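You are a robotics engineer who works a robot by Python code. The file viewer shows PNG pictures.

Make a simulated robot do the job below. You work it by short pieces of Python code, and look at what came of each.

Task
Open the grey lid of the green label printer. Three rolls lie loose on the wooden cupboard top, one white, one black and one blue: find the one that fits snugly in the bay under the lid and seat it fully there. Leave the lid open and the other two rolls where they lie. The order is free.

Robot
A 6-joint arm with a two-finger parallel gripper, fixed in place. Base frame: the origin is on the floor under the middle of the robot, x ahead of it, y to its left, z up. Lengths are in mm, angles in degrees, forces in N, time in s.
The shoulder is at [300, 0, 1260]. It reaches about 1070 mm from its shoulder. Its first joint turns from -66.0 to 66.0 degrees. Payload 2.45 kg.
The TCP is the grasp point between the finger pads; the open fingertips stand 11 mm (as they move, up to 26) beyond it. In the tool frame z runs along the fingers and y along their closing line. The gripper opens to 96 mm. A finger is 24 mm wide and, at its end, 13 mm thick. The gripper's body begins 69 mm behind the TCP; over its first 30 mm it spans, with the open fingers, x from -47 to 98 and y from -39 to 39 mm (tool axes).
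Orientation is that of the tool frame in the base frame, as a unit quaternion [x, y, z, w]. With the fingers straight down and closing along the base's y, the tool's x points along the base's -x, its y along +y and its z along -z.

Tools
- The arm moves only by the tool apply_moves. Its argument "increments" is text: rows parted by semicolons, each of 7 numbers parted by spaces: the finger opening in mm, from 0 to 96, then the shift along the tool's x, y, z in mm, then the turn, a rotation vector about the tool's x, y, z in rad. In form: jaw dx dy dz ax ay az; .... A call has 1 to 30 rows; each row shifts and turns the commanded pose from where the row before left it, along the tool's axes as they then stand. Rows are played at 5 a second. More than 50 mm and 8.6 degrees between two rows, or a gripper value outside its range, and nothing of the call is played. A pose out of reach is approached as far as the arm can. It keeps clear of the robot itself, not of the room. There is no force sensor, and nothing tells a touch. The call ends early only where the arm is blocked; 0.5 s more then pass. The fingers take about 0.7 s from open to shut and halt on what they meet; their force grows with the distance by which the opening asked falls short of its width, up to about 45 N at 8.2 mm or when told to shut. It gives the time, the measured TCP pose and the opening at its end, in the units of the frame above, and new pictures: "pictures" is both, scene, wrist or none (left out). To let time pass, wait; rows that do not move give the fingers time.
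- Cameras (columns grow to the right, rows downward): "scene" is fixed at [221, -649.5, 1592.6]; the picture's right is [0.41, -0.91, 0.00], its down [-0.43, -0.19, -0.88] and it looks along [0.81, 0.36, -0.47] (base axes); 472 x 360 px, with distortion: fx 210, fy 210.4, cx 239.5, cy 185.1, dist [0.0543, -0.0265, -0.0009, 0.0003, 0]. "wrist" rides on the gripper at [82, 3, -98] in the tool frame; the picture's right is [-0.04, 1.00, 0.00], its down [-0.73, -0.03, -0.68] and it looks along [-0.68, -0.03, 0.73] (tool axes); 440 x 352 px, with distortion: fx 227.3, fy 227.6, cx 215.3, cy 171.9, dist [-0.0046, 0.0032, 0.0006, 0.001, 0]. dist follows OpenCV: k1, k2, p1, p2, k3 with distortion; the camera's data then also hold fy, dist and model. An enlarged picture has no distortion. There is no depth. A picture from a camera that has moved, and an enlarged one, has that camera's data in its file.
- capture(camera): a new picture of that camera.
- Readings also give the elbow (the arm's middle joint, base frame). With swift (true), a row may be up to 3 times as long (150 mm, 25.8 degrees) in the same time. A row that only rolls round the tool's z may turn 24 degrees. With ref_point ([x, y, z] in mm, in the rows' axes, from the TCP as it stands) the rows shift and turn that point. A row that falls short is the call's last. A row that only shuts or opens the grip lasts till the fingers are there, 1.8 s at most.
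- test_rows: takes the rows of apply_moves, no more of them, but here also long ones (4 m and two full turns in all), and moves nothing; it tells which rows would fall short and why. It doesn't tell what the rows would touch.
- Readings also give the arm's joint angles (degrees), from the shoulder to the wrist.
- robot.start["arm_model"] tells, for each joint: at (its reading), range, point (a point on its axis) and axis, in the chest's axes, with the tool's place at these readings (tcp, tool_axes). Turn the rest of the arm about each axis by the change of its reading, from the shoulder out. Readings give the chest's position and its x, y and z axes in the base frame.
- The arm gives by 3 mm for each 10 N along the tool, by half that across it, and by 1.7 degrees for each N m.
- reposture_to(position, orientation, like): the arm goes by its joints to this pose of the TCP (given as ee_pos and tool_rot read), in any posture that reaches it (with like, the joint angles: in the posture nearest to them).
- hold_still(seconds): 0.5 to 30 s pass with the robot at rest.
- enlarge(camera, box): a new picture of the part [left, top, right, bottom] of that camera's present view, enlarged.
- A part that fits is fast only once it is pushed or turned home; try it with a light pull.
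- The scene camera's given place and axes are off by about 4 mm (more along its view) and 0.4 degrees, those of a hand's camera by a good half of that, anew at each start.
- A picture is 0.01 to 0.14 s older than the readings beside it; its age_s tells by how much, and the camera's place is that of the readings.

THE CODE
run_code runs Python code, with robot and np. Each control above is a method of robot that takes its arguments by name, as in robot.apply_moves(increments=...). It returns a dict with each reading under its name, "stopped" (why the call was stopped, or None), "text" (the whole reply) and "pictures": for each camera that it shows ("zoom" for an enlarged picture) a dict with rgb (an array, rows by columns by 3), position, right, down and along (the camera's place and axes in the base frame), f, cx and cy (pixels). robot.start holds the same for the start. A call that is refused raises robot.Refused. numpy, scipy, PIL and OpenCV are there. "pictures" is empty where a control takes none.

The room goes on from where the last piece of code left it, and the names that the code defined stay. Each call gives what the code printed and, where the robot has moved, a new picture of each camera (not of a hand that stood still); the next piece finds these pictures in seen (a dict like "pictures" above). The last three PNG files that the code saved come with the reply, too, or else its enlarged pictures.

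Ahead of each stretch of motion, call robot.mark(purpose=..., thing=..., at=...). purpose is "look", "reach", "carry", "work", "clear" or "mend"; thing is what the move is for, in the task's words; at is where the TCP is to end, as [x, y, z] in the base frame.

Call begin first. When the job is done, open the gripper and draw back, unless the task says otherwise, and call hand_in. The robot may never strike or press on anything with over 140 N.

Request:
begin()

```text
The code runs in /workdir/runs/start0.
time: 0.0
ee_pos: [1023.0, -24.2, 884.3]
tool_rot: [0.0, 1.0, 0.0, 0.0]
gripper_width: 96.1
joint angles: [1.9, 45.6, 0.0, 69.5, 0.0, -115.0, -1.9]
elbow: [644.7, -12.1, 979.5]
chest position: [302.7, 1.2, 1259.5]
chest axes: [[1.0, 0.0, -0.0021], [0.0, 1.0, -0.0001], [0.0021, 0.0001, 1.0]]
at 0 s; pictures: scene, wrist
```

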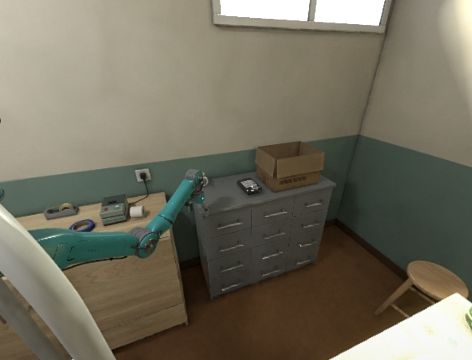

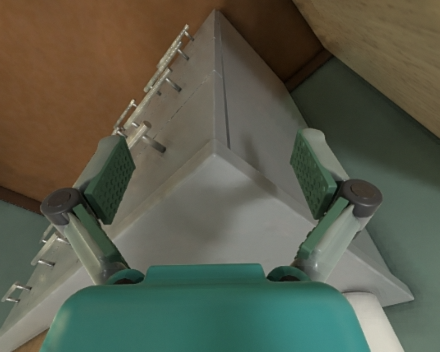

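```python
import pprint
s=robot.start
pprint.pprint({k:v for k,v in s.items() if k not in('pictures','text')})
for k,v in s['pictures'].items():
    print(k,{a:b for a,b in v.items() if a!='rgb'})
r=robot.enlarge(camera='scene',box=[20,160,190,290])
r2=robot.enlarge(camera='scene',box=[85,180,165,240])
print({a:b for a,b in r2['pictures']['zoom'].items() if a!='rgb'}, r2['pictures']['zoom']['rgb'].shape)
```

```text
{'arm_model': {'at': [1.94, 45.57, 0.0, 69.48, 0.0, -114.99, -1.94],
               'axis': [[0.0021, 0.0001, -1.0],
                        [-0.0339, -0.9994, -0.0001],
                        [0.0, 0.0, 0.0],
                        [-0.0339, -0.9994, -0.0001],
                        [0.9045, -0.0308, 0.4253],
                        [-0.0339, -0.9994, -0.0001],
                        [0.0032, 0.0, -1.0]],
               'point': [[-2.8, -0.1, 101.0],
                         [-2.6, -0.1, 1.0],
                         [92.9, -3.3, -92.3],
                         [344.5, -11.8, -280.6],
                         [476.2, -16.3, -264.0],
                         [719.0, -24.6, -149.9],
                         [719.3, -24.6, -219.9]],
               'range': [[-64.0, 64.0],
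                         [-84.0, 124.0],
                         [0.0, 0.0],
                         [2.0, 147.0],
                         [-164.0, 164.0],
                         [-115.0, 115.0],
                         [-172.0, 172.0]],
               'slides': [False, False, False, False, False, False, False],
               'tcp': [719.7, -24.6, -371.5],
               'tool_axes': [[-1.0, 0.0001, -0.0032],
                             [0.0001, 1.0, 0.0],
                             [0.0032, 0.0, -1.0]]},
 'chest axes': [[1.0, 0.0, -0.0021],
                [0.0, 1.0, -0.0001],
                [0.0021, 0.0001, 1.0]],
 'chest position': [302.7, 1.2, 1259.5],
 'ee_pos': [1023.0, -24.2, 884.3],
 'elbow': [644.7, -12.1, 979.5],
 'gripper_width': 96.1,
 'joint angles': [1.9, 45.6, 0.0, 69.5, 0.0, -115.0, -1.9],
 'stopped': None,
 'time': 0.0,
 'tool_rot': [0.0, 1.0, 0.0, 0.0]}
scene {'position': array([ 221. , -649.5, 1592.6]), 'right': array([ 0.4118, -0.9113,  0.    ]), 'down': array([-0.4259, -0.1925, -0.8841]), 'along': array([ 0.8056,  0.364 , -0.4674]), 'f': 210.0, 'cx': 239.5, 'cy': 185.1, 'fy': 210.4, 'dist': array([ 0.0543, -0.0265, -0.0009,  0.0003,  0.    ]), 'model': 'radial', 'age_s': 0.123}
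wrist {'position': array([940.5, -21.1, 982.8]), 'right': array([ 4.150e-02,  9.991e-01, -1.000e-04]), 'down': array([ 0.7341, -0.0306,  0.6783]), 'along': array([ 0.6777, -0.0282, -0.7348]), 'f': 227.3, 'cx': 215.3, 'cy': 171.9, 'fy': 227.6, 'dist': array([-0.0046,  0.0032,  0.0006,  0.001 ,  0.    ]), 'model': 'radial', 'age_s': 0.113}
{'position': array([ 221. , -649.5, 1592.6]), 'right': array([ 0.4118, -0.9113,  0.    ]), 'down': array([-0.4259, -0.1925, -0.8841]), 'along': array([ 0.8056,  0.364 , -0.4674]), 'f': 1262.7, 'cx': 913.0, 'cy': 30.4, 'age_s': 0.123} (357, 472, 3)
at 0 s; pictures: 002_zoom.png, 003_zoom.png
```

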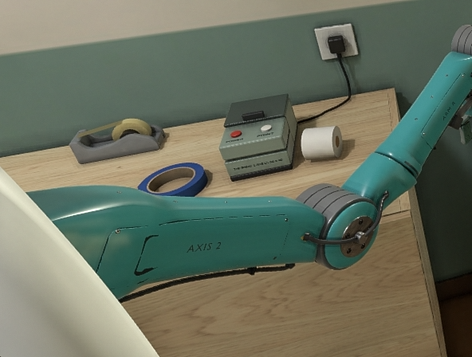

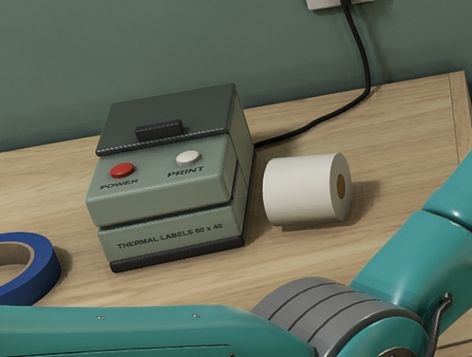

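```python
import cv2
from PIL import Image
from scipy.spatial.transform import Rotation as Rot
np.set_printoptions(precision=3,suppress=True)
def ray(p,u,v):
    fy=p.get('fy',p['f'])
    if 'dist' in p and p['dist'] is not None:
        K=np.array([[p['f'],0,p['cx']],[0,fy,p['cy']],[0,0,1]])
        x,y=cv2.undistortPoints(np.array([[[u,v]]],float),K,np.array(p['dist']))[0,0]
    else:
        x,y=(u-p['cx'])/p['f'],(v-p['cy'])/fy
    d=np.array(p['along'])+x*np.array(p['right'])+y*np.array(p['down'])
    return np.array(p['position'],float),d/np.linalg.norm(d)
def onz(p,u,v,z):
    o,d=ray(p,u,v); return o+d*(z-o[2])/d[2]
def proj(p,X):
    X=np.atleast_2d(np.array(X,float))-p['position']
    c=np.stack([X@p['right'],X@p['down'],X@p['along']],1)
    K=np.array([[p['f'],0,p['cx']],[0,p.get('fy',p['f']),p['cy']],[0,0,1]])
    return cv2.projectPoints(c,np.zeros(3),np.zeros(3),K,np.array(p.get('dist',np.zeros(5)),float))[0][:,0]
def tri(obs):
    A=np.zeros((3,3));b=np.zeros(3);rs=[ray(*o) for o in obs]
    for o,d in rs:
        M=np.eye(3)-np.outer(d,d);A+=M;b+=M@o
    X=np.linalg.solve(A,b)
    return X,[float(np.linalg.norm(np.cross(X-o,d))) for o,d in rs]
def save(p,name,s=2):
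    im=Image.fromarray(p['rgb']); im.resize((im.width*s,im.height*s),Image.LANCZOS).save(name)
Z={}
def zoom(cam,box,name,s=2):
    p=robot.enlarge(camera=cam,box=box)['pictures']['zoom']; Z[name]=p; save(p,name+'.png',s); return p
zoom('scene',[92,185,152,230],'s_pr')
zoom('scene',[0,170,230,360],'s_cup')
zoom('scene',[130,150,270,310],'s_mid')
S0=robot.start['pictures']['scene'];W0=robot.start['pictures']['wrist']
print(onz(S0,188,323,0),onz(S0,211,299,0))
for z in (700,750,800,850,900):
    print(z,onz(S0,163,191,z),onz(S0,168,222,z),onz(S0,116,222,z))
```

```text
[884.808  56.528   0.   ] [1106.457   -0.251    0.   ]
700 [1390.147  599.25   700.   ] [1071.307  267.719  700.   ] [930.971 585.722 700.   ]
750 [1324.656  529.3    750.   ] [1023.676  216.34   750.   ] [891.201 516.53  750.   ]
800 [1259.165  459.35   800.   ] [976.046 164.961 800.   ] [851.431 447.338 800.   ]
850 [1193.674  389.4    850.   ] [928.415 113.582 850.   ] [811.662 378.145 850.   ]
900 [1128.182  319.45   900.   ] [880.784  62.203 900.   ] [771.892 308.953 900.   ]
at 0 s; pictures: s_pr.png, s_cup.png, s_mid.png
```

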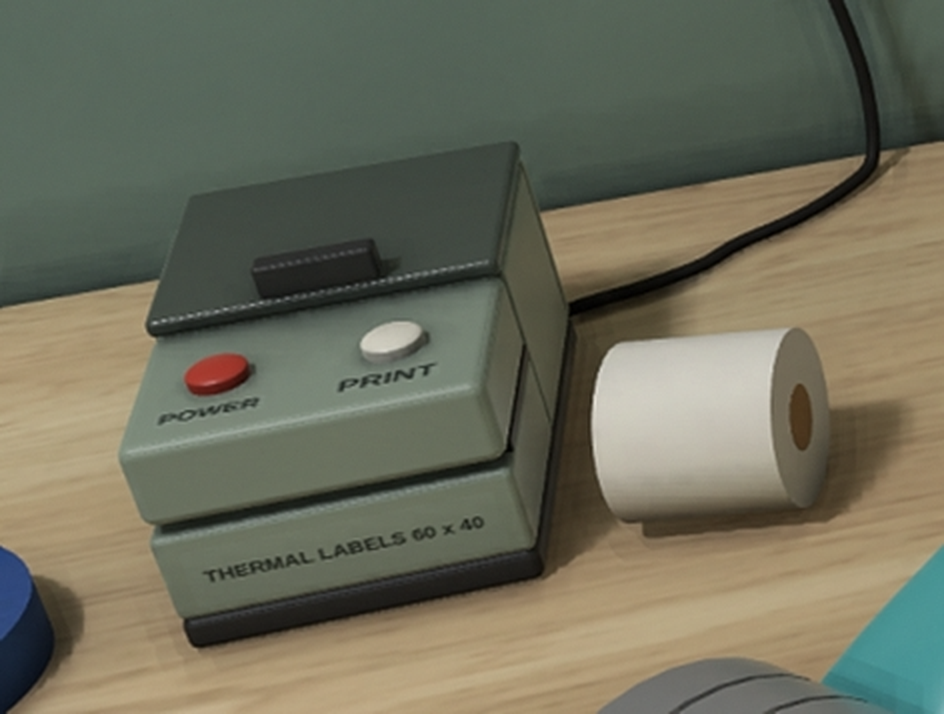

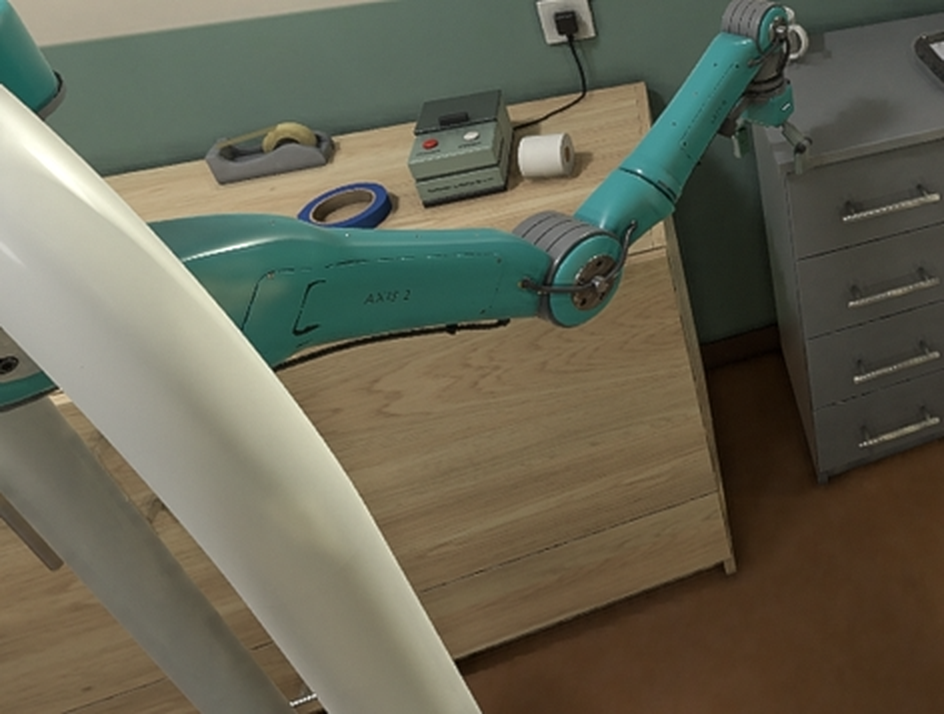

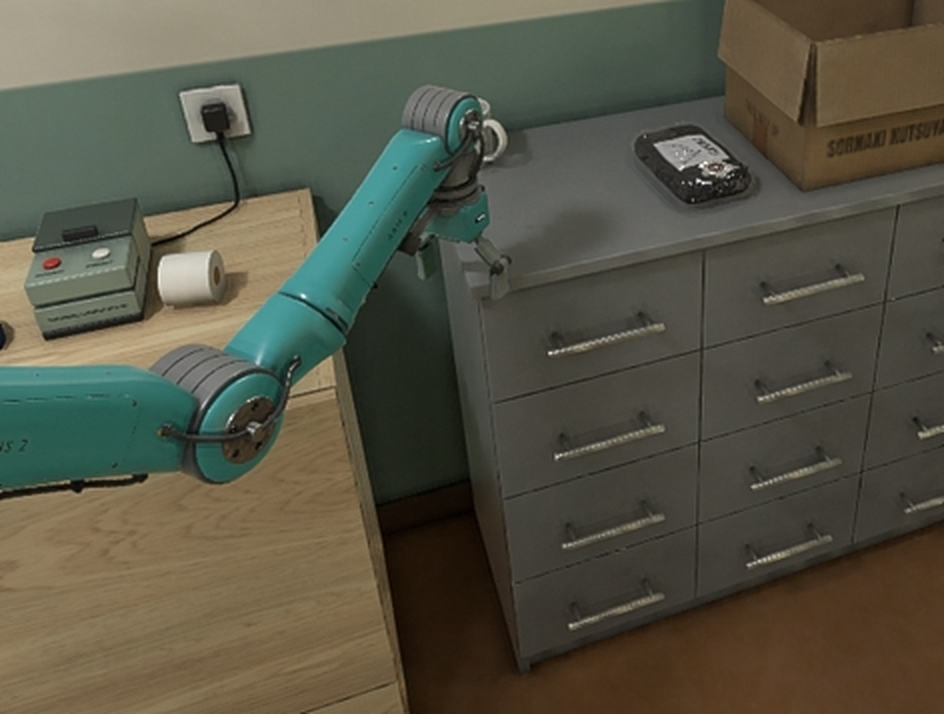

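```python
p=Z['s_cup']
def h(u,v,s=2): return ((u+0.5)/s-0.5,(v+0.5)/s-0.5)
F=onz(p,*h(735,572),0);print(F, onz(p,*h(457,668),30))
for z in range(800,1000,20):
    print(z,onz(p,*h(665,245),z),onz(p,*h(644,83),z))
p=Z['s_pr']
for z in (850,880,900):
    print(z,'fl',onz(p,*h(190,645),z),'fr',onz(p,*h(543,577),z),'br',onz(p,*h(577,335),z),'roll',onz(p,*h(720,500),z))
```

```text
[874.991  50.038   0.   ] [535.898 376.281  30.   ]
800 [885.571  74.087 800.   ] [1250.019  439.824  800.   ]
820 [868.802  55.828 820.   ] [1224.053  412.336  820.   ]
840 [852.033  37.569 840.   ] [1198.088  384.849  840.   ]
860 [835.263  19.311 860.   ] [1172.122  357.362  860.   ]
880 [818.494   1.052 880.   ] [1146.156  329.874  880.   ]
900 [801.724 -17.206 900.   ] [1120.191  302.387  900.   ]
920 [784.955 -35.465 920.   ] [1094.225  274.9    920.   ]
940 [768.186 -53.723 940.   ] [1068.26   247.412  940.   ]
960 [751.416 -71.982 960.   ] [1042.294  219.925  960.   ]
980 [734.647 -90.24  980.   ] [1016.328  192.438  980.   ]
850 fl [761.258 407.331 850.   ] fr [838.989 327.827 850.   ] br [956.226 445.883 850.   ] roll [898.809 306.865 850.   ]
880 fl [739.432 364.637 880.   ] fr [814.023 288.344 880.   ] br [926.524 401.631 880.   ] roll [871.426 268.229 880.   ]
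900 fl [724.882 336.174 900.   ] fr [797.379 262.022 900.   ] br [906.722 372.13  900.   ] roll [853.171 242.472 900.   ]
at 0 s; pictures: none, as the robot has not moved
```

```python
p=Z['s_pr'];zt=820
fl=onz(p,*h(190,645),zt);fr=onz(p,*h(543,577),zt);br=onz(p,*h(577,335),zt)
print(fl,fr,br,np.linalg.norm(fl-fr),np.linalg.norm(fr-br),np.degrees(np.arctan2(*(fl-fr)[1::-1]))-90,np.degrees(np.arctan2(*(br-fr)[1::-1])))
for z in (900,910,920,930):
    print(z,'tfl',onz(p,*h(120,452),z),'tfr',onz(p,*h(485,392),z))
    print('   lid',onz(p,*h(147,322),z),onz(p,*h(498,265),z),onz(p,*h(517,142),z),onz(p,*h(192,196),z))
    print('   handle',onz(p,*h(252,265),z+15),onz(p,*h(375,245),z+15))
print('roll',onz(p,*h(801,416),850),onz(p,*h(625,432),850))
am=robot.start['arm_model']
C0=np.array(robot.start['chest position']);CA=np.array(robot.start['chest axes']).T
def fk(q):
    T=np.eye(4);pts=[]
    for i in range(7):
        a=np.array(am['axis'][i]);pt=np.array(am['point'][i])
        pts.append(C0+CA@(T[:3,:3]@pt+T[:3,3]))
        if np.linalg.norm(a)<.5: continue
        R=Rot.from_rotvec(a/np.linalg.norm(a)*np.radians(q[i]-am['at'][i])).as_matrix()
        M=np.eye(4);M[:3,:3]=R;M[:3,3]=pt-R@pt;T=T@M
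    return C0+CA@(T[:3,:3]@np.array(am['tcp'])+T[:3,3]),CA@T[:3,:3]@np.array(am['tool_axes']).T,np.array(pts)
from scipy.optimize import least_squares
def ik(P,R,q0=None):
    q0=np.array(am['at'] if q0 is None else q0,float);idx=[0,1,3,4,5,6]
    def f(x):
        q=q0.copy();q[idx]=x;p_,R_,_=fk(q)
        return np.r_[p_-P,300*Rot.from_matrix(R_@R.T).as_rotvec()]
    r=least_squares(f,q0[idx]);q=q0.copy();q[idx]=r.x
    return q,np.linalg.norm(r.fun)
def ori(yaw,tilt,roll=0):
    # tilt: fingers lean away from straight down toward heading yaw
    return (Rot.from_euler('z',yaw,degrees=True)*Rot.from_euler('y',-tilt,degrees=True)*Rot.from_quat([0,1,0,0])*Rot.from_euler('z',roll,degrees=True)).as_matrix()
print(fk(am['at'])[:2])
for P,t in (([830,420,1030],10),([830,420,1030],20),([830,420,1030],30),([880,465,935],45),([880,465,935],20),([950,530,1010],10),([950,530,1010],0),([925,345,855],0),([900,490,900],0)):
    q,e=ik(np.array(P),ori(45,t));print(P,t,q,round(e,2),fk(q)[2][3])
```

```text
[783.084 450.026 820.   ] [863.954 367.309 820.   ] [985.928 490.135 820.   ] 115.68077834345668 173.10025636018568 44.35362777288867 45.19942719512079
900 tfl [787.202 456.867 900.   ] tfr [866.295 371.601 900.   ]
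   lid [847.016 525.468 900.   ] [929.16  439.861 900.   ] [999.042 512.192 900.   ] [915.577 593.769 900.   ]
   handle [875.845 500.312 915.   ] [904.716 470.692 915.   ]
910 tfl [779.027 440.893 910.   ] tfr [856.978 356.858 910.   ]
   lid [837.977 508.503 910.   ] [918.935 424.133 910.   ] [987.809 495.419 910.   ] [905.548 575.818 910.   ]
   handle [866.181 483.343 925.   ] [894.625 454.161 925.   ]
920 tfl [770.852 424.919 920.   ] tfr [847.661 342.115 920.   ]
   lid [828.938 491.539 920.   ] [908.71  408.404 920.   ] [976.575 478.646 920.   ] [895.52  557.867 920.   ]
   handle [856.516 466.374 935.   ] [884.535 437.629 935.   ]
930 tfl [762.677 408.945 930.   ] tfr [838.344 327.372 930.   ]
   lid [819.9   474.574 930.   ] [898.486 392.676 930.   ] [965.341 461.874 930.   ] [885.491 539.917 930.   ]
   handle [846.852 449.405 945.   ] [874.445 421.097 945.   ]
roll [951.193 321.403 850.   ] [915.792 374.128 850.   ]
(array([1021.62 ,  -23.437,  886.491]), array([[-1.   ,  0.   ,  0.001],
       [ 0.   ,  1.   , -0.   ],
       [-0.001, -0.   , -1.   ]]))
[830, 420, 1030] 10 [ -37.933   45.548    0.      93.302    1.579 -128.917   -5.974] 0.0 [573.479 214.17  978.045]
[830, 420, 1030] 20 [ -37.494   41.252    0.     100.666    3.026 -122.044   -5.455] 0.0 [557.543 198.601 952.877]
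[830, 420, 1030] 30 [ -37.031   36.681    0.     107.045    4.353 -113.908   -5.149] 0.0 [538.735 181.123 927.995]
[880, 465, 935] 45 [-36.978  28.223   0.     98.661   5.72  -82.208  -6.471] 0.0 [497.234 149.53  887.646]
[880, 465, 935] 20 [ -37.948   40.625    0.      84.564    2.5   -105.318   -5.974] 0.0 [553.301 198.548 949.343]
[950, 530, 1010] 10 [ -38.865   65.013    0.      48.31     1.097 -103.38    -5.794] 0.0 [ 627.838  265.222 1109.683]
[950, 530, 1010] 0 [ -39.146   76.554    0.      24.398    0.004 -100.955   -5.859] 0.0 [ 643.335  280.509 1196.944]
[925, 345, 855] 0 [ -28.834   42.907    0.      69.763    0.004 -112.673  -16.17 ] 0.0 [592.006 161.806 962.373]
[900, 490, 900] 0 [ -39.187   54.532    0.      53.92     0.004 -108.455   -5.818] 0.0 [ 599.643  245.285 1035.634]
at 0 s; pictures: none, as the robot has not moved
```

```python
from scipy.spatial.transform import Slerp
from scipy.interpolate import CubicSpline
cmd={'P':np.array(robot.start['ee_pos'],float),'R':Rot.from_quat(robot.start['tool_rot']).as_matrix(),'j':96.0,'q':np.array(robot.start['joint angles'])}
def rows_from(poses,P=None,R=None):
    P=cmd['P'].copy() if P is None else P;R=cmd['R'].copy() if R is None else R;rows=[]
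    for p_,R_,j in poses:
        d=R.T@(p_-P);a=Rot.from_matrix(R.T@R_).as_rotvec()
        assert np.linalg.norm(d)<49.9 and np.degrees(np.linalg.norm(a))<8.55,(d,a)
        rows.append('%.2f %.3f %.3f %.3f %.5f %.5f %.5f'%(j,*d,*a));P,R=p_,R_
    return '; '.join(rows)
def path(wps,v=40,w=6.5,ramp=2,start=None):
    # smooth path through waypoints (P,R,jaw), eased at both ends
    W=[start or (cmd['P'],cmd['R'],cmd['j'])]+[(np.array(a,float),b,c) for a,b,c in wps]
    s=[0]
    for a,b in zip(W,W[1:]):
        s.append(s[-1]+max(np.linalg.norm(b[0]-a[0])/v,np.degrees(Rot.from_matrix(a[1].T@b[1]).magnitude())/w,1e-3))
    cs=CubicSpline(s,[x[0] for x in W],bc_type='natural');sl=Slerp(s,Rot.from_matrix([x[1] for x in W]))
    n=int(np.ceil(s[-1]+ramp*0.9));n=max(n,2)
    sp=np.array([min(1,(i+.6)/(ramp+.1),(n-i-.4)/(ramp+.1)) for i in range(n)]);t=np.cumsum(sp)/sp.sum()*s[-1];t[-1]=s[-1]
    return [(cs(x),sl(x).as_matrix(),float(np.interp(x,s,[k[2] for k in W]))) for x in t]
def check(poses,every=1):
    q=cmd['q']
    for i,(p_,R_,j) in enumerate(poses):
        q,e=ik(p_,R_,q)
        if i%every==0 or i==len(poses)-1: print(i,p_.round(0),q.round(0),round(e,1),'elbow',fk(q)[2][3].round(0))
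    print(robot.test_rows(increments=rows_from(poses))['text'])
LOG=[]
def go(poses,pictures='both'):
    r=robot.apply_moves(increments=rows_from(poses),pictures=pictures)
    cmd['P'],cmd['R'],cmd['j']=np.array(poses[-1][0]),poses[-1][1],poses[-1][2];cmd['q']=np.array(r['joint angles'])
    Rm=Rot.from_quat(r['tool_rot']).as_matrix()
    print('t',r['time'],'stopped',r['stopped'],'pos',r['ee_pos'],'err',(np.array(r['ee_pos'])-cmd['P']).round(1),'rot err',np.degrees(Rot.from_matrix(Rm@cmd['R'].T).as_rotvec()).round(2),'w',r['gripper_width'],'q',r['joint angles'])
    LOG.append(r);return r
ps=path([([985,120,945],ori(20,14),88),([885,320,1010],ori(45,32),72)])
check(ps)
```

```text
0 [1021.  -14.  889.] [   1.   45.    0.   71.    0. -115.   -3.] 0.0 elbow [644.  -6. 975.]
1 [1015.   13.  900.] [  -1.   44.    0.   76.    1. -116.   -4.] 0.0 elbow [636.   5. 966.]
2 [1007.   48.  916.] [  -3.   42.    0.   81.    2. -116.   -6.] 0.0 elbow [627.  20. 956.]
3 [997.  83. 930.] [  -6.   40.    0.   86.    2. -116.   -8.] 0.0 elbow [618.  35. 948.]
4 [986. 117. 944.] [  -9.   39.    0.   90.    3. -116.   -9.] 0.0 elbow [609.  49. 941.]
5 [973. 151. 957.] [ -11.   38.    0.   94.    5. -116.  -10.] 0.0 elbow [601.  61. 935.]
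6 [958. 185. 968.] [ -14.   37.    0.   98.    6. -115.  -10.] 0.0 elbow [592.  73. 929.]
7 [941. 219. 979.] [ -17.   36.    0.  101.    8. -115.  -11.] 0.0 elbow [582.  85. 924.]
8 [923. 252. 990.] [ -19.   35.    0.  104.    9. -114.  -12.] 0.0 elbow [573.  96. 919.]
9 [ 905.  285. 1000.] [ -22.   34.    0.  106.   10. -113.  -12.] 0.0 elbow [563. 108. 915.]
10 [ 890.  311. 1007.] [ -24.   34.    0.  108.   11. -112.  -13.] 0.0 elbow [556. 117. 912.]
11 [ 885.  320. 1010.] [ -25.   33.    0.  109.   11. -111.  -13.] 0.0 elbow [553. 120. 912.]
would fall short: row 2 (row 2: joint 5 at its end (1 is at the shoulder); short by 11.0 mm and 1.0 degrees; another posture of the arm reaches the last pose)
at 0 s; pictures: scene, wrist
```

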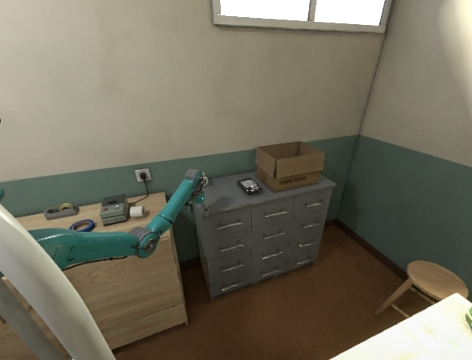

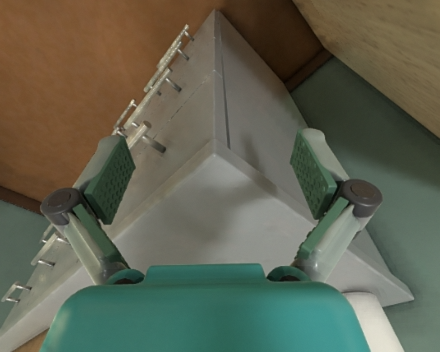

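```python
ps=path([([990,120,940],ori(18,18),88),([885,320,1005],ori(45,32),72)])
t=robot.test_rows(increments=rows_from(ps))['text'];print(t)
if 'fall short' not in t or 'no row' in t.lower():
    robot.mark(purpose='reach',thing='grey lid of the label printer',at=[885,320,1005])
    r=go(ps);W1=r['pictures']['wrist'];S1=r['pictures']['scene']
```

```text
every row is in reach
t 3.6 stopped None pos [885.2, 321.3, 1004.4] err [ 0.2  1.3 -0.6] rot err [-0.16  0.32 -0.15] w 74.3 q [-25.4, 33.2, 0.0, 108.7, 10.9, -111.2, -12.7]
at 4 s; pictures: scene, wrist
```

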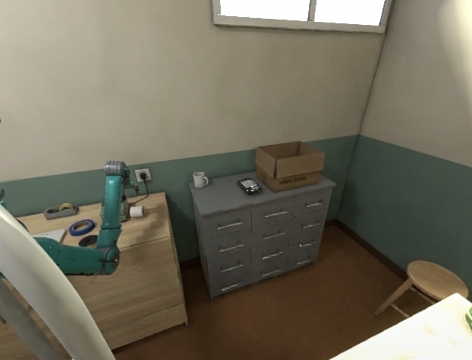

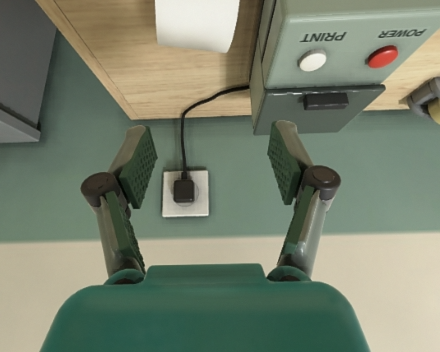

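```python
zoom('scene',[50,205,120,260],'s_rolls')
zoom('wrist',[240,0,420,144],'w1_pr')
zoom('wrist',[290,70,390,150],'w1_h')
```

```text
at 4 s; pictures: s_rolls.png, w1_pr.png, w1_h.png
```

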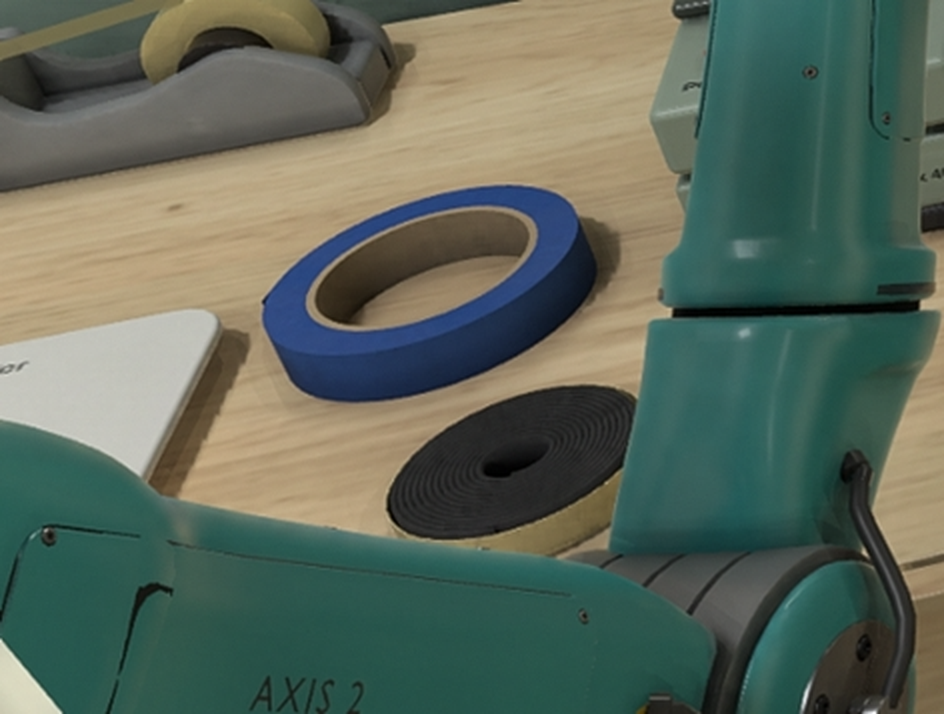

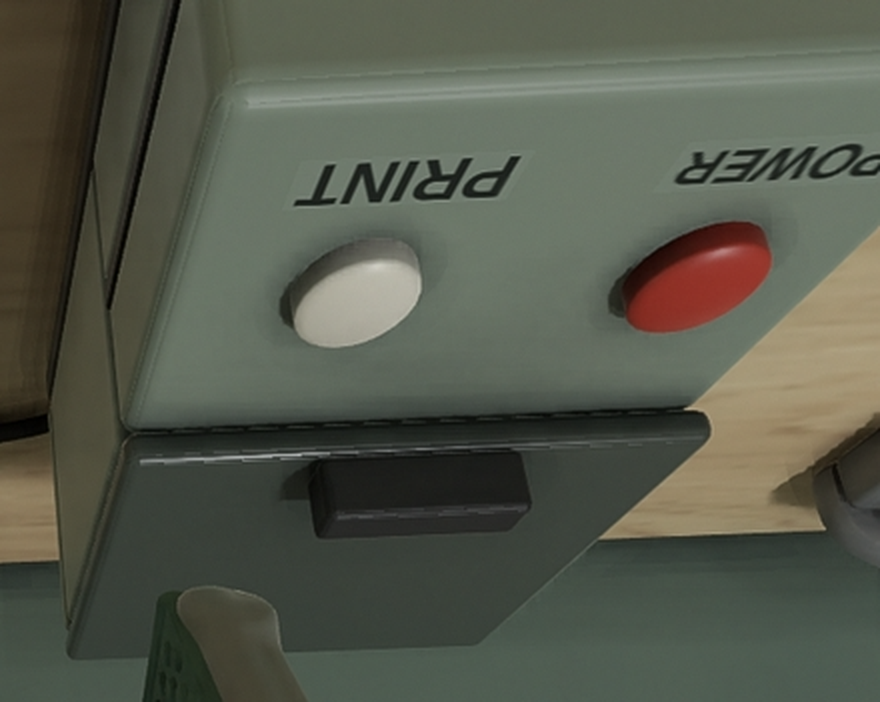

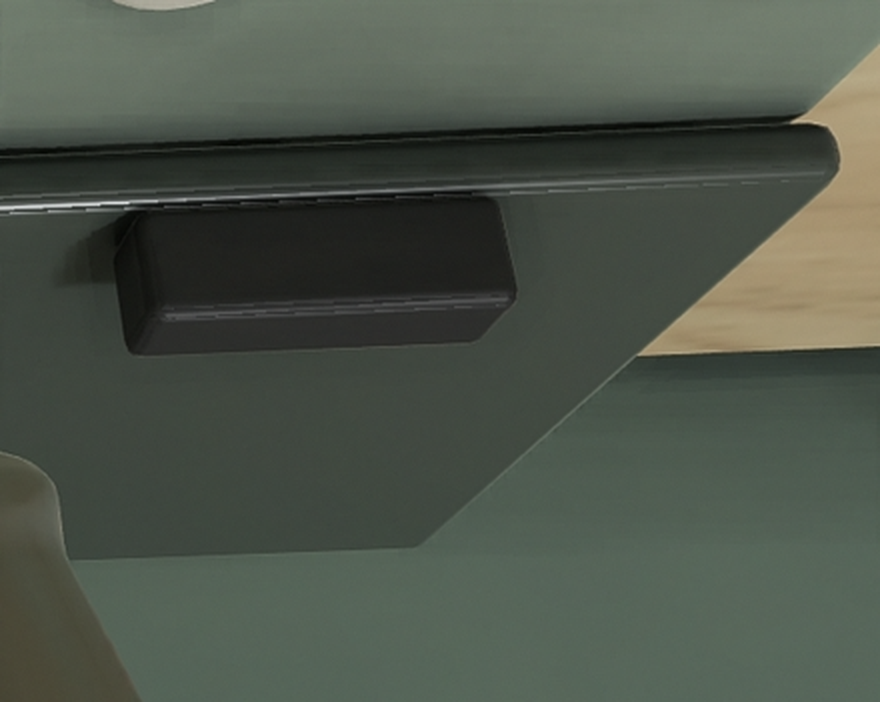

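```python
def T(*obs):
    X,e=tri([(Z[n],*h(u,v)) for n,u,v in obs]);return X,np.round(e,1)
for nm,o in dict(white=(('s_pr',392,337),('w1_pr',357,300)),red=(('s_pr',217,370),('w1_pr',700,284)),
  lidBR=(('s_pr',517,142),('w1_pr',68,659)),lidBL=(('s_pr',191,196),('w1_pr',482,645)),
  lidFL=(('s_pr',147,322),('w1_pr',709,436)),lidFR=(('s_pr',498,263),('w1_pr',128,462)),
  hFL=(('s_pr',251,270),('w1_h',516,296)),hFR=(('s_pr',375,249),('w1_h',157,311)),hBR=(('s_pr',375,238),('w1_h',131,355)),
  hFLb=(('s_pr',259,299),('w1_h',497,198)),hFRb=(('s_pr',380,277),('w1_h',135,211))).items():
    print(nm,*T(*o))
zoom('wrist',[130,0,270,112],'w1_roll')
zoom('wrist',[70,100,370,340],'w1_f')
zoom('scene',[105,165,165,235],'s1_g')
```

```text
white [842.542 373.317 936.604] [1.8 1.8]
red [812.23  426.949 924.504] [3.1 3.1]
lidBR [1054.677  592.529  849.928] [2.1 2.1]
lidBL [887.633 547.049 921.802] [4.5 4.5]
lidFL [821.402 476.597 924.238] [4. 4.]
lidFR [863.926 341.778 963.834] [1.4 1.4]
hFL [845.628 448.364 939.36 ] [4.1 4.1]
hFR [860.064 396.82  954.303] [3.4 3.4]
hBR [867.72  407.867 951.27 ] [3.7 3.7]
hFLb [844.673 446.825 928.612] [3.8 3.8]
hFRb [860.619 398.613 942.533] [3.2 3.2]
at 4 s; pictures: w1_roll.png, w1_f.png, s1_g.png
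```

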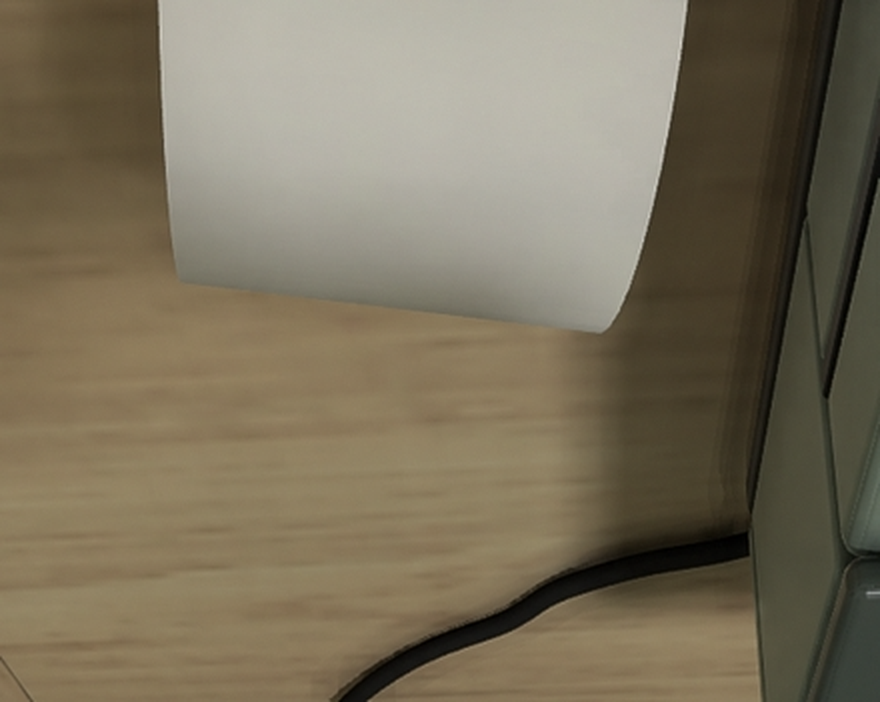

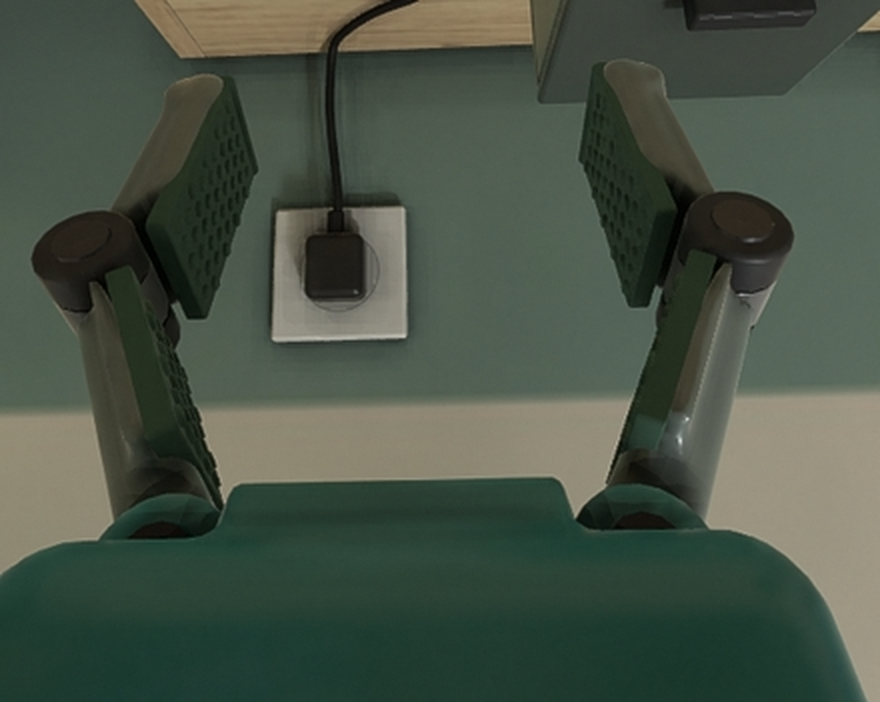

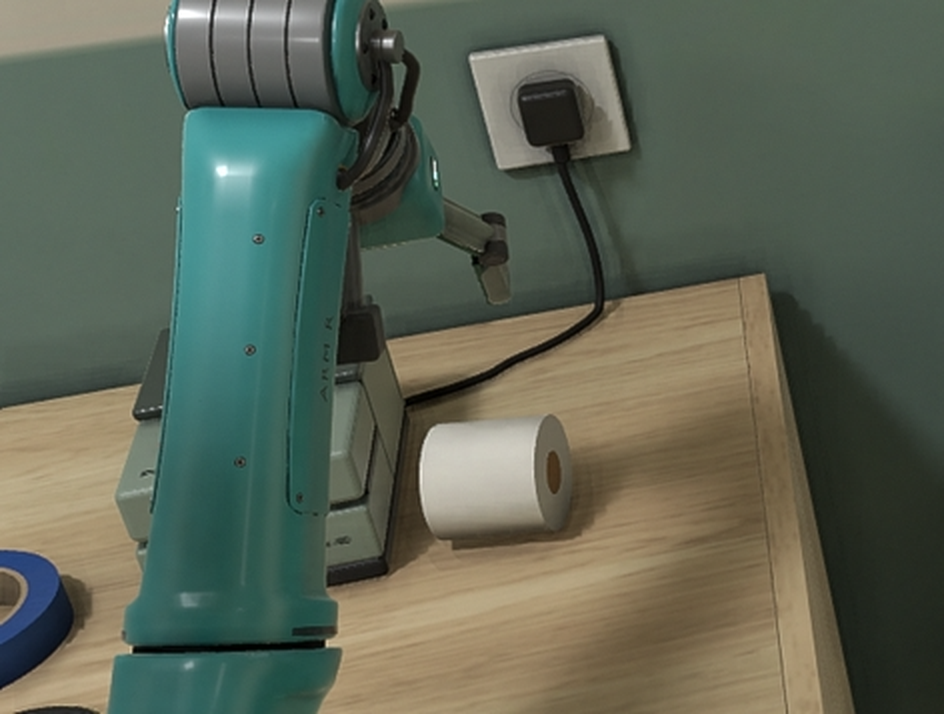

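```python
U=np.array([np.cos(np.radians(45)),np.sin(np.radians(45)),0]);V=np.array([-U[1],U[0],0])
def uv(X): return np.array([X@U,X@V,X[2]]).round(1)
def XY(u,v,z): return u*U+v*V+np.array([0,0,z])
for z in (900,910,920):
    print(z)
    for nm,(a,b,dz) in dict(lidFR=((498,263),(128,462),0),lidBR=((517,142),(68,659),0),lidBL=((191,196),(482,645),0),lidFL=((147,322),(709,436),0),white=((392,337),(357,300),0),red=((217,370),(700,284),0)).items():
        print('  ',nm,uv(onz(Z['s_pr'],*h(*a),z)),uv(onz(Z['w1_pr'],*h(*b),z)))
    for nm,(a,b) in dict(hFL=((251,270),(516,296)),hFR=((375,249),(157,311)),hBR=((375,238),(131,355))).items():
        print('  ',nm,uv(onz(Z['s_pr'],*h(*a),z+14)),uv(onz(Z['w1_h'],*h(*b),z+14)))
print(uv(cmd['P']))
```

```text
900
   lidFR [ 969.6 -345.8  900. ] [ 947.8 -345.7  900. ]
   lidBR [1068.6 -344.3  900. ] [1051.2 -346.   900. ]
   lidBL [1067.4 -227.2  900. ] [1051.9 -218.1  900. ]
   lidFL [ 970.5 -227.4  900. ] [ 946.9 -219.5  900. ]
   white [ 927. -314.  900.] [ 900.8 -312.8  900. ]
   red [ 925.4 -257.   900. ] [ 900.7 -252.2  900. ]
   hFL [ 971.2 -265.2  914. ] [ 949.3 -259.   914. ]
   hFR [ 971.3 -306.8  914. ] [ 949.5 -301.9  914. ]
   hBR [ 980.  -305.8  914. ] [ 959.7 -301.6  914. ]
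910
   lidFR [ 951.2 -349.7  910. ] [ 932.9 -349.1  910. ]
   lidBR [1048.8 -348.2  910. ] [1029.2 -349.5  910. ]
   lidBL [1047.6 -232.8  910. ] [1029.8 -230.4  910. ]
   lidFL [ 952.1 -233.   910. ] [ 932.1 -231.7  910. ]
   white [ 909.2 -318.4  910. ] [ 889.2 -318.5  910. ]
   red [ 907.7 -262.2  910. ] [ 889. -262.  910.]
   hFL [ 952.4 -270.4  924. ] [ 932.7 -269.4  924. ]
   hFR [ 952.5 -311.4  924. ] [ 932.9 -309.1  924. ]
   hBR [ 961.1 -310.4  924. ] [ 942.3 -308.8  924. ]
920
   lidFR [ 932.9 -353.6  920. ] [ 918.  -352.6  920. ]
   lidBR [1029.  -352.1  920. ] [1007.2 -352.9  920. ]
   lidBL [1027.8 -238.4  920. ] [1007.8 -242.6  920. ]
   lidFL [ 933.7 -238.6  920. ] [ 917.3 -243.8  920. ]
   white [ 891.5 -322.8  920. ] [ 877.5 -324.3  920. ]
   red [ 889.9 -267.4  920. ] [ 877.4 -271.9  920. ]
   hFL [ 933.6 -275.5  934. ] [ 916.1 -279.8  934. ]
   hFR [ 933.7 -315.9  934. ] [ 916.3 -316.2  934. ]
   hBR [ 942.2 -314.9  934. ] [ 924.9 -315.9  934. ]
[ 852.1 -399.5 1005. ]
at 4 s; pictures: none, as the robot has not moved
```

```python
P=XY(886,-290,980)
ps=path([(P,ori(45,40),66)],v=35)
t=robot.test_rows(increments=rows_from(ps))['text'];print(t)
if t.startswith('every'):
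    robot.mark(purpose='reach',thing='grey lid of the label printer',at=P.round().tolist())
    r=go(ps);W2=r['pictures']['wrist'];S2=r['pictures']['scene']
    zoom('wrist',[115,0,325,168],'w2_pr')
    zoom('wrist',[170,40,270,120],'w2_h')
```

```text
every row is in reach
t 5.8 stopped None pos [830.7, 421.9, 981.0] err [-0.9  0.5  1. ] rot err [-0.04  0.02 -0.23] w 66.0 q [-36.9, 27.6, 0.0, 110.9, 5.1, -98.8, -5.2]
at 6 s; pictures: scene, wrist, w2_pr.png, w2_h.png
```

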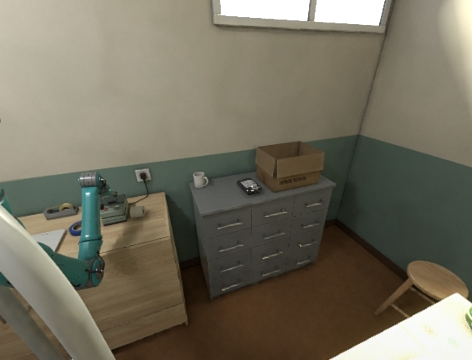

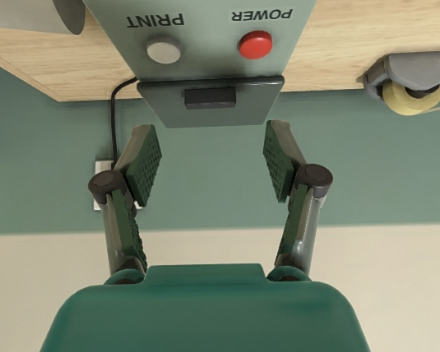

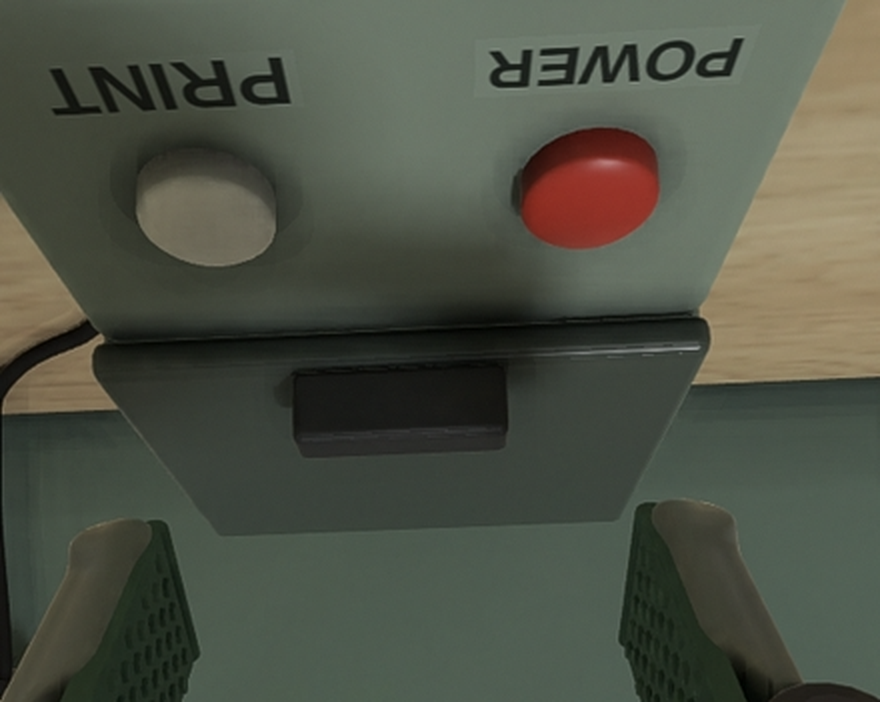

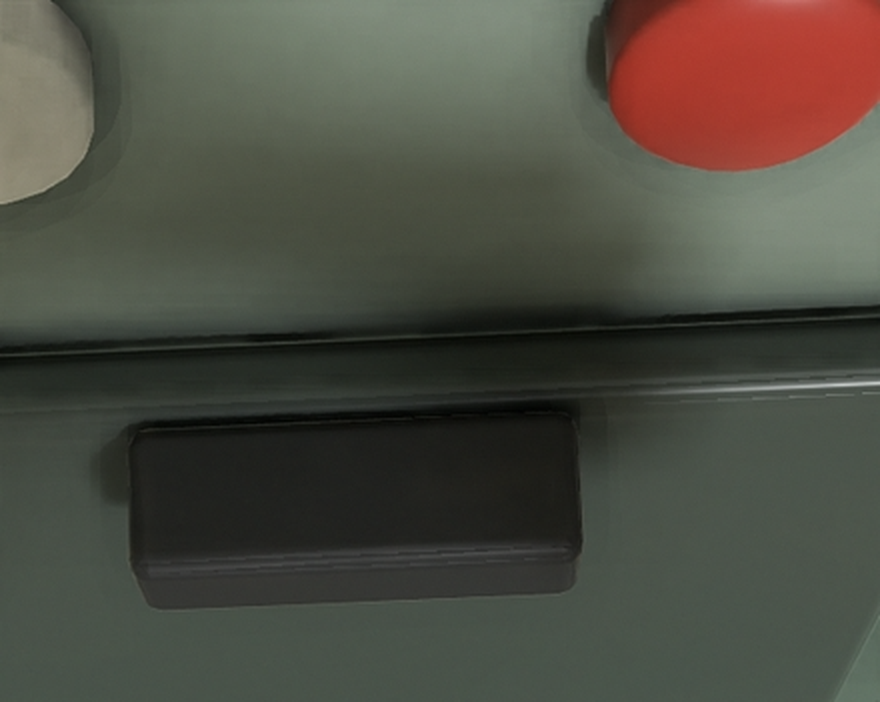

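```python
for nm,o in dict(white=(('w2_pr',207,217),('w1_pr',357,300)),red=(('w2_pr',590,199),('w1_pr',700,284)),
  lidBR=(('w2_pr',219,535),('w1_pr',68,659)),lidBL=(('w2_pr',619,520),('w1_pr',482,645)),
  lidFL=(('w2_pr',709,349),('w1_pr',709,440)),lidFR=(('w2_pr',95,378),('w1_pr',126,462)),
  hFL=(('w2_h',581,549),('w1_h',516,296)),hFR=(('w2_h',133,570),('w1_h',157,311)),hBR=(('w2_h',152,609),('w1_h',131,355)),hBL=(('w2_h',574,592),('w1_h',478,342)),
  hFLb=(('w2_h',578,412),('w1_h',499,196)),hFRb=(('w2_h',131,432),('w1_h',135,211)),
  T=(('w2_pr',53,114),('w1_pr',295,207)),R=(('w2_pr',490,88),('w1_pr',675,184))).items():
    X,e=T(*o);print(nm,uv(X),e)
def tool_of(r):return np.array(r['ee_pos']),Rot.from_quat(r['tool_rot']).as_matrix()
def in_tool_y(p,r,u,v,y):
    P,R=tool_of(r);o,d=ray(p,u,v);o=R.T@(o-P);d=R.T@d
    return (o+d*(y-o[1])/d[1]).round(1)
print('w74',[in_tool_y(Z['w1_f'],LOG[0],*h(a,b),y) for a,b,y in((232,77,-37),(259,170,-37),(206,317,-37),(592,64,37),(579,159,37),(627,306,37))])
print('w66',[in_tool_y(Z['w2_pr'],LOG[1],*h(a,b),y) for a,b,y in((165,521,-33),(200,655,-33),(637,505,33),(618,642,33))])
zoom('wrist',[240,105,360,225],'w2_f')
zoom('scene',[85,180,145,230],'s2_g')
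```

```text
white [ 889.7 -318.3  909.8] [0.2 0.2]
red [ 890.3 -261.1  909.4] [0.4 0.4]
lidBR [1023.8 -350.2  913.1] [0.6 0.6]
lidBL [1021.7 -234.8  914.2] [0.5 0.5]
lidFL [ 930.6 -233.2  912.4] [0.4 0.4]
lidFR [ 928.9 -350.4  913.4] [0.6 0.6]
hFL [ 928.6 -272.   927.2] [0.7 0.7]
hFR [ 926.7 -311.7  928.4] [0.6 0.6]
hBR [ 935.7 -311.4  928.4] [0.5 0.5]
hBL [ 936.6 -272.2  928. ] [0.6 0.6]
hFLb [ 928.5 -271.7  914.5] [0.5 0.5]
hFRb [ 928.  -311.9  914.9] [0.5 0.5]
T [ 871.9 -334.1  907.2] [0. 0.]
R [ 871.8 -276.4  906.5] [0.2 0.2]
w74 [array([ 16.4, -37. ,  11.6]), array([ -7.2, -37. ,  12.5]), array([ -3.4, -37. , -30.2]), array([ 3. , 37. , 34.3]), array([-23.6,  37. ,  33.4]), array([-18.9,  37. , -17.7])]
w66 [array([ 16.1, -33. ,  14.4]), array([ -7.4, -33. ,  14.6]), array([10. , 33. , 24.2]), array([-16.2,  33. ,  25.4])]
at 6 s; pictures: w2_f.png, s2_g.png
```

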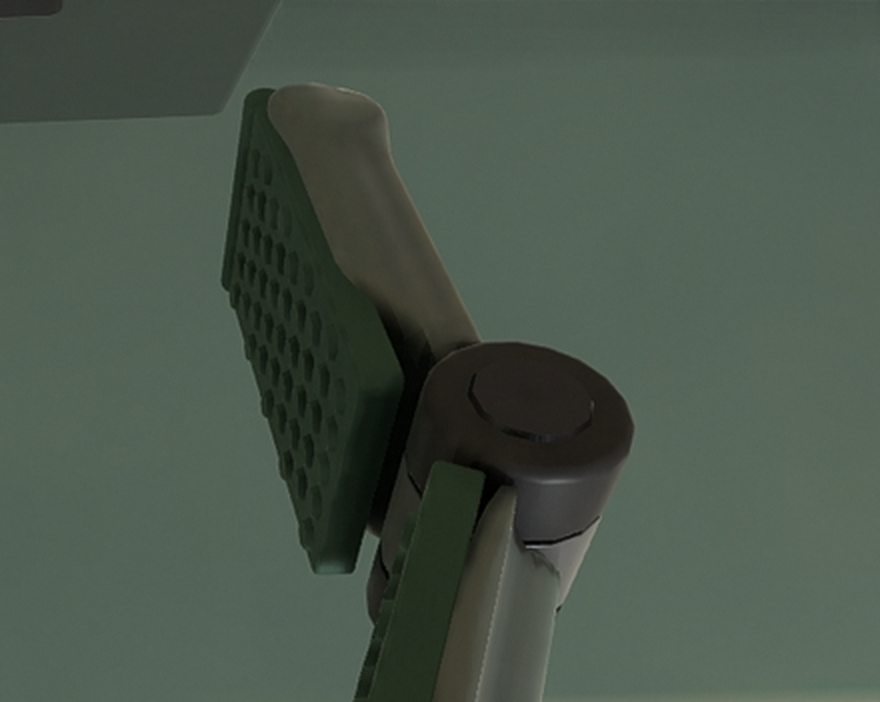

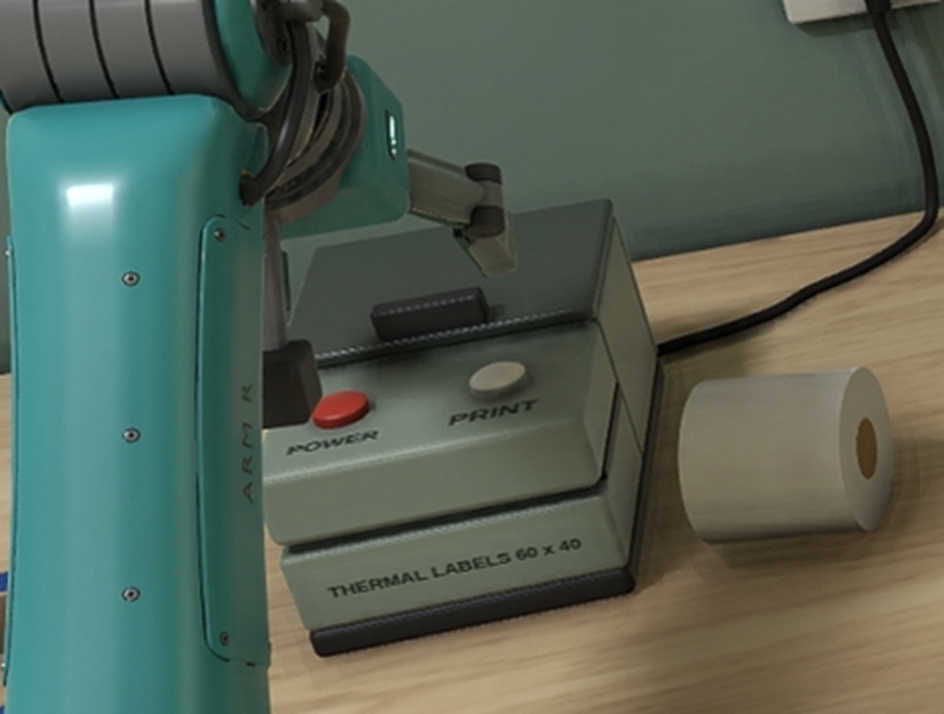

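```python
def crop(p,box,name,s=10):
    im=Image.fromarray(p['rgb']).crop(box);im=im.resize((im.width*s,im.height*s),Image.BICUBIC);im.save(name);return im
a=crop(W0,(100,122,150,202),'a.png');b=crop(W0,(280,118,330,198),'b.png')
im=Image.new('RGB',(1000,800));im.paste(a,(0,0));im.paste(b,(500,0));im=im.point(lambda x:min(255,int(x*1.6)));im.save('tips96.png')
zoom('wrist',[125,110,200,170],'w2_l')
zoom('wrist',[235,108,310,168],'w2_r')
```

```text
at 6 s; pictures: tips96.png, w2_l.png, w2_r.png
```

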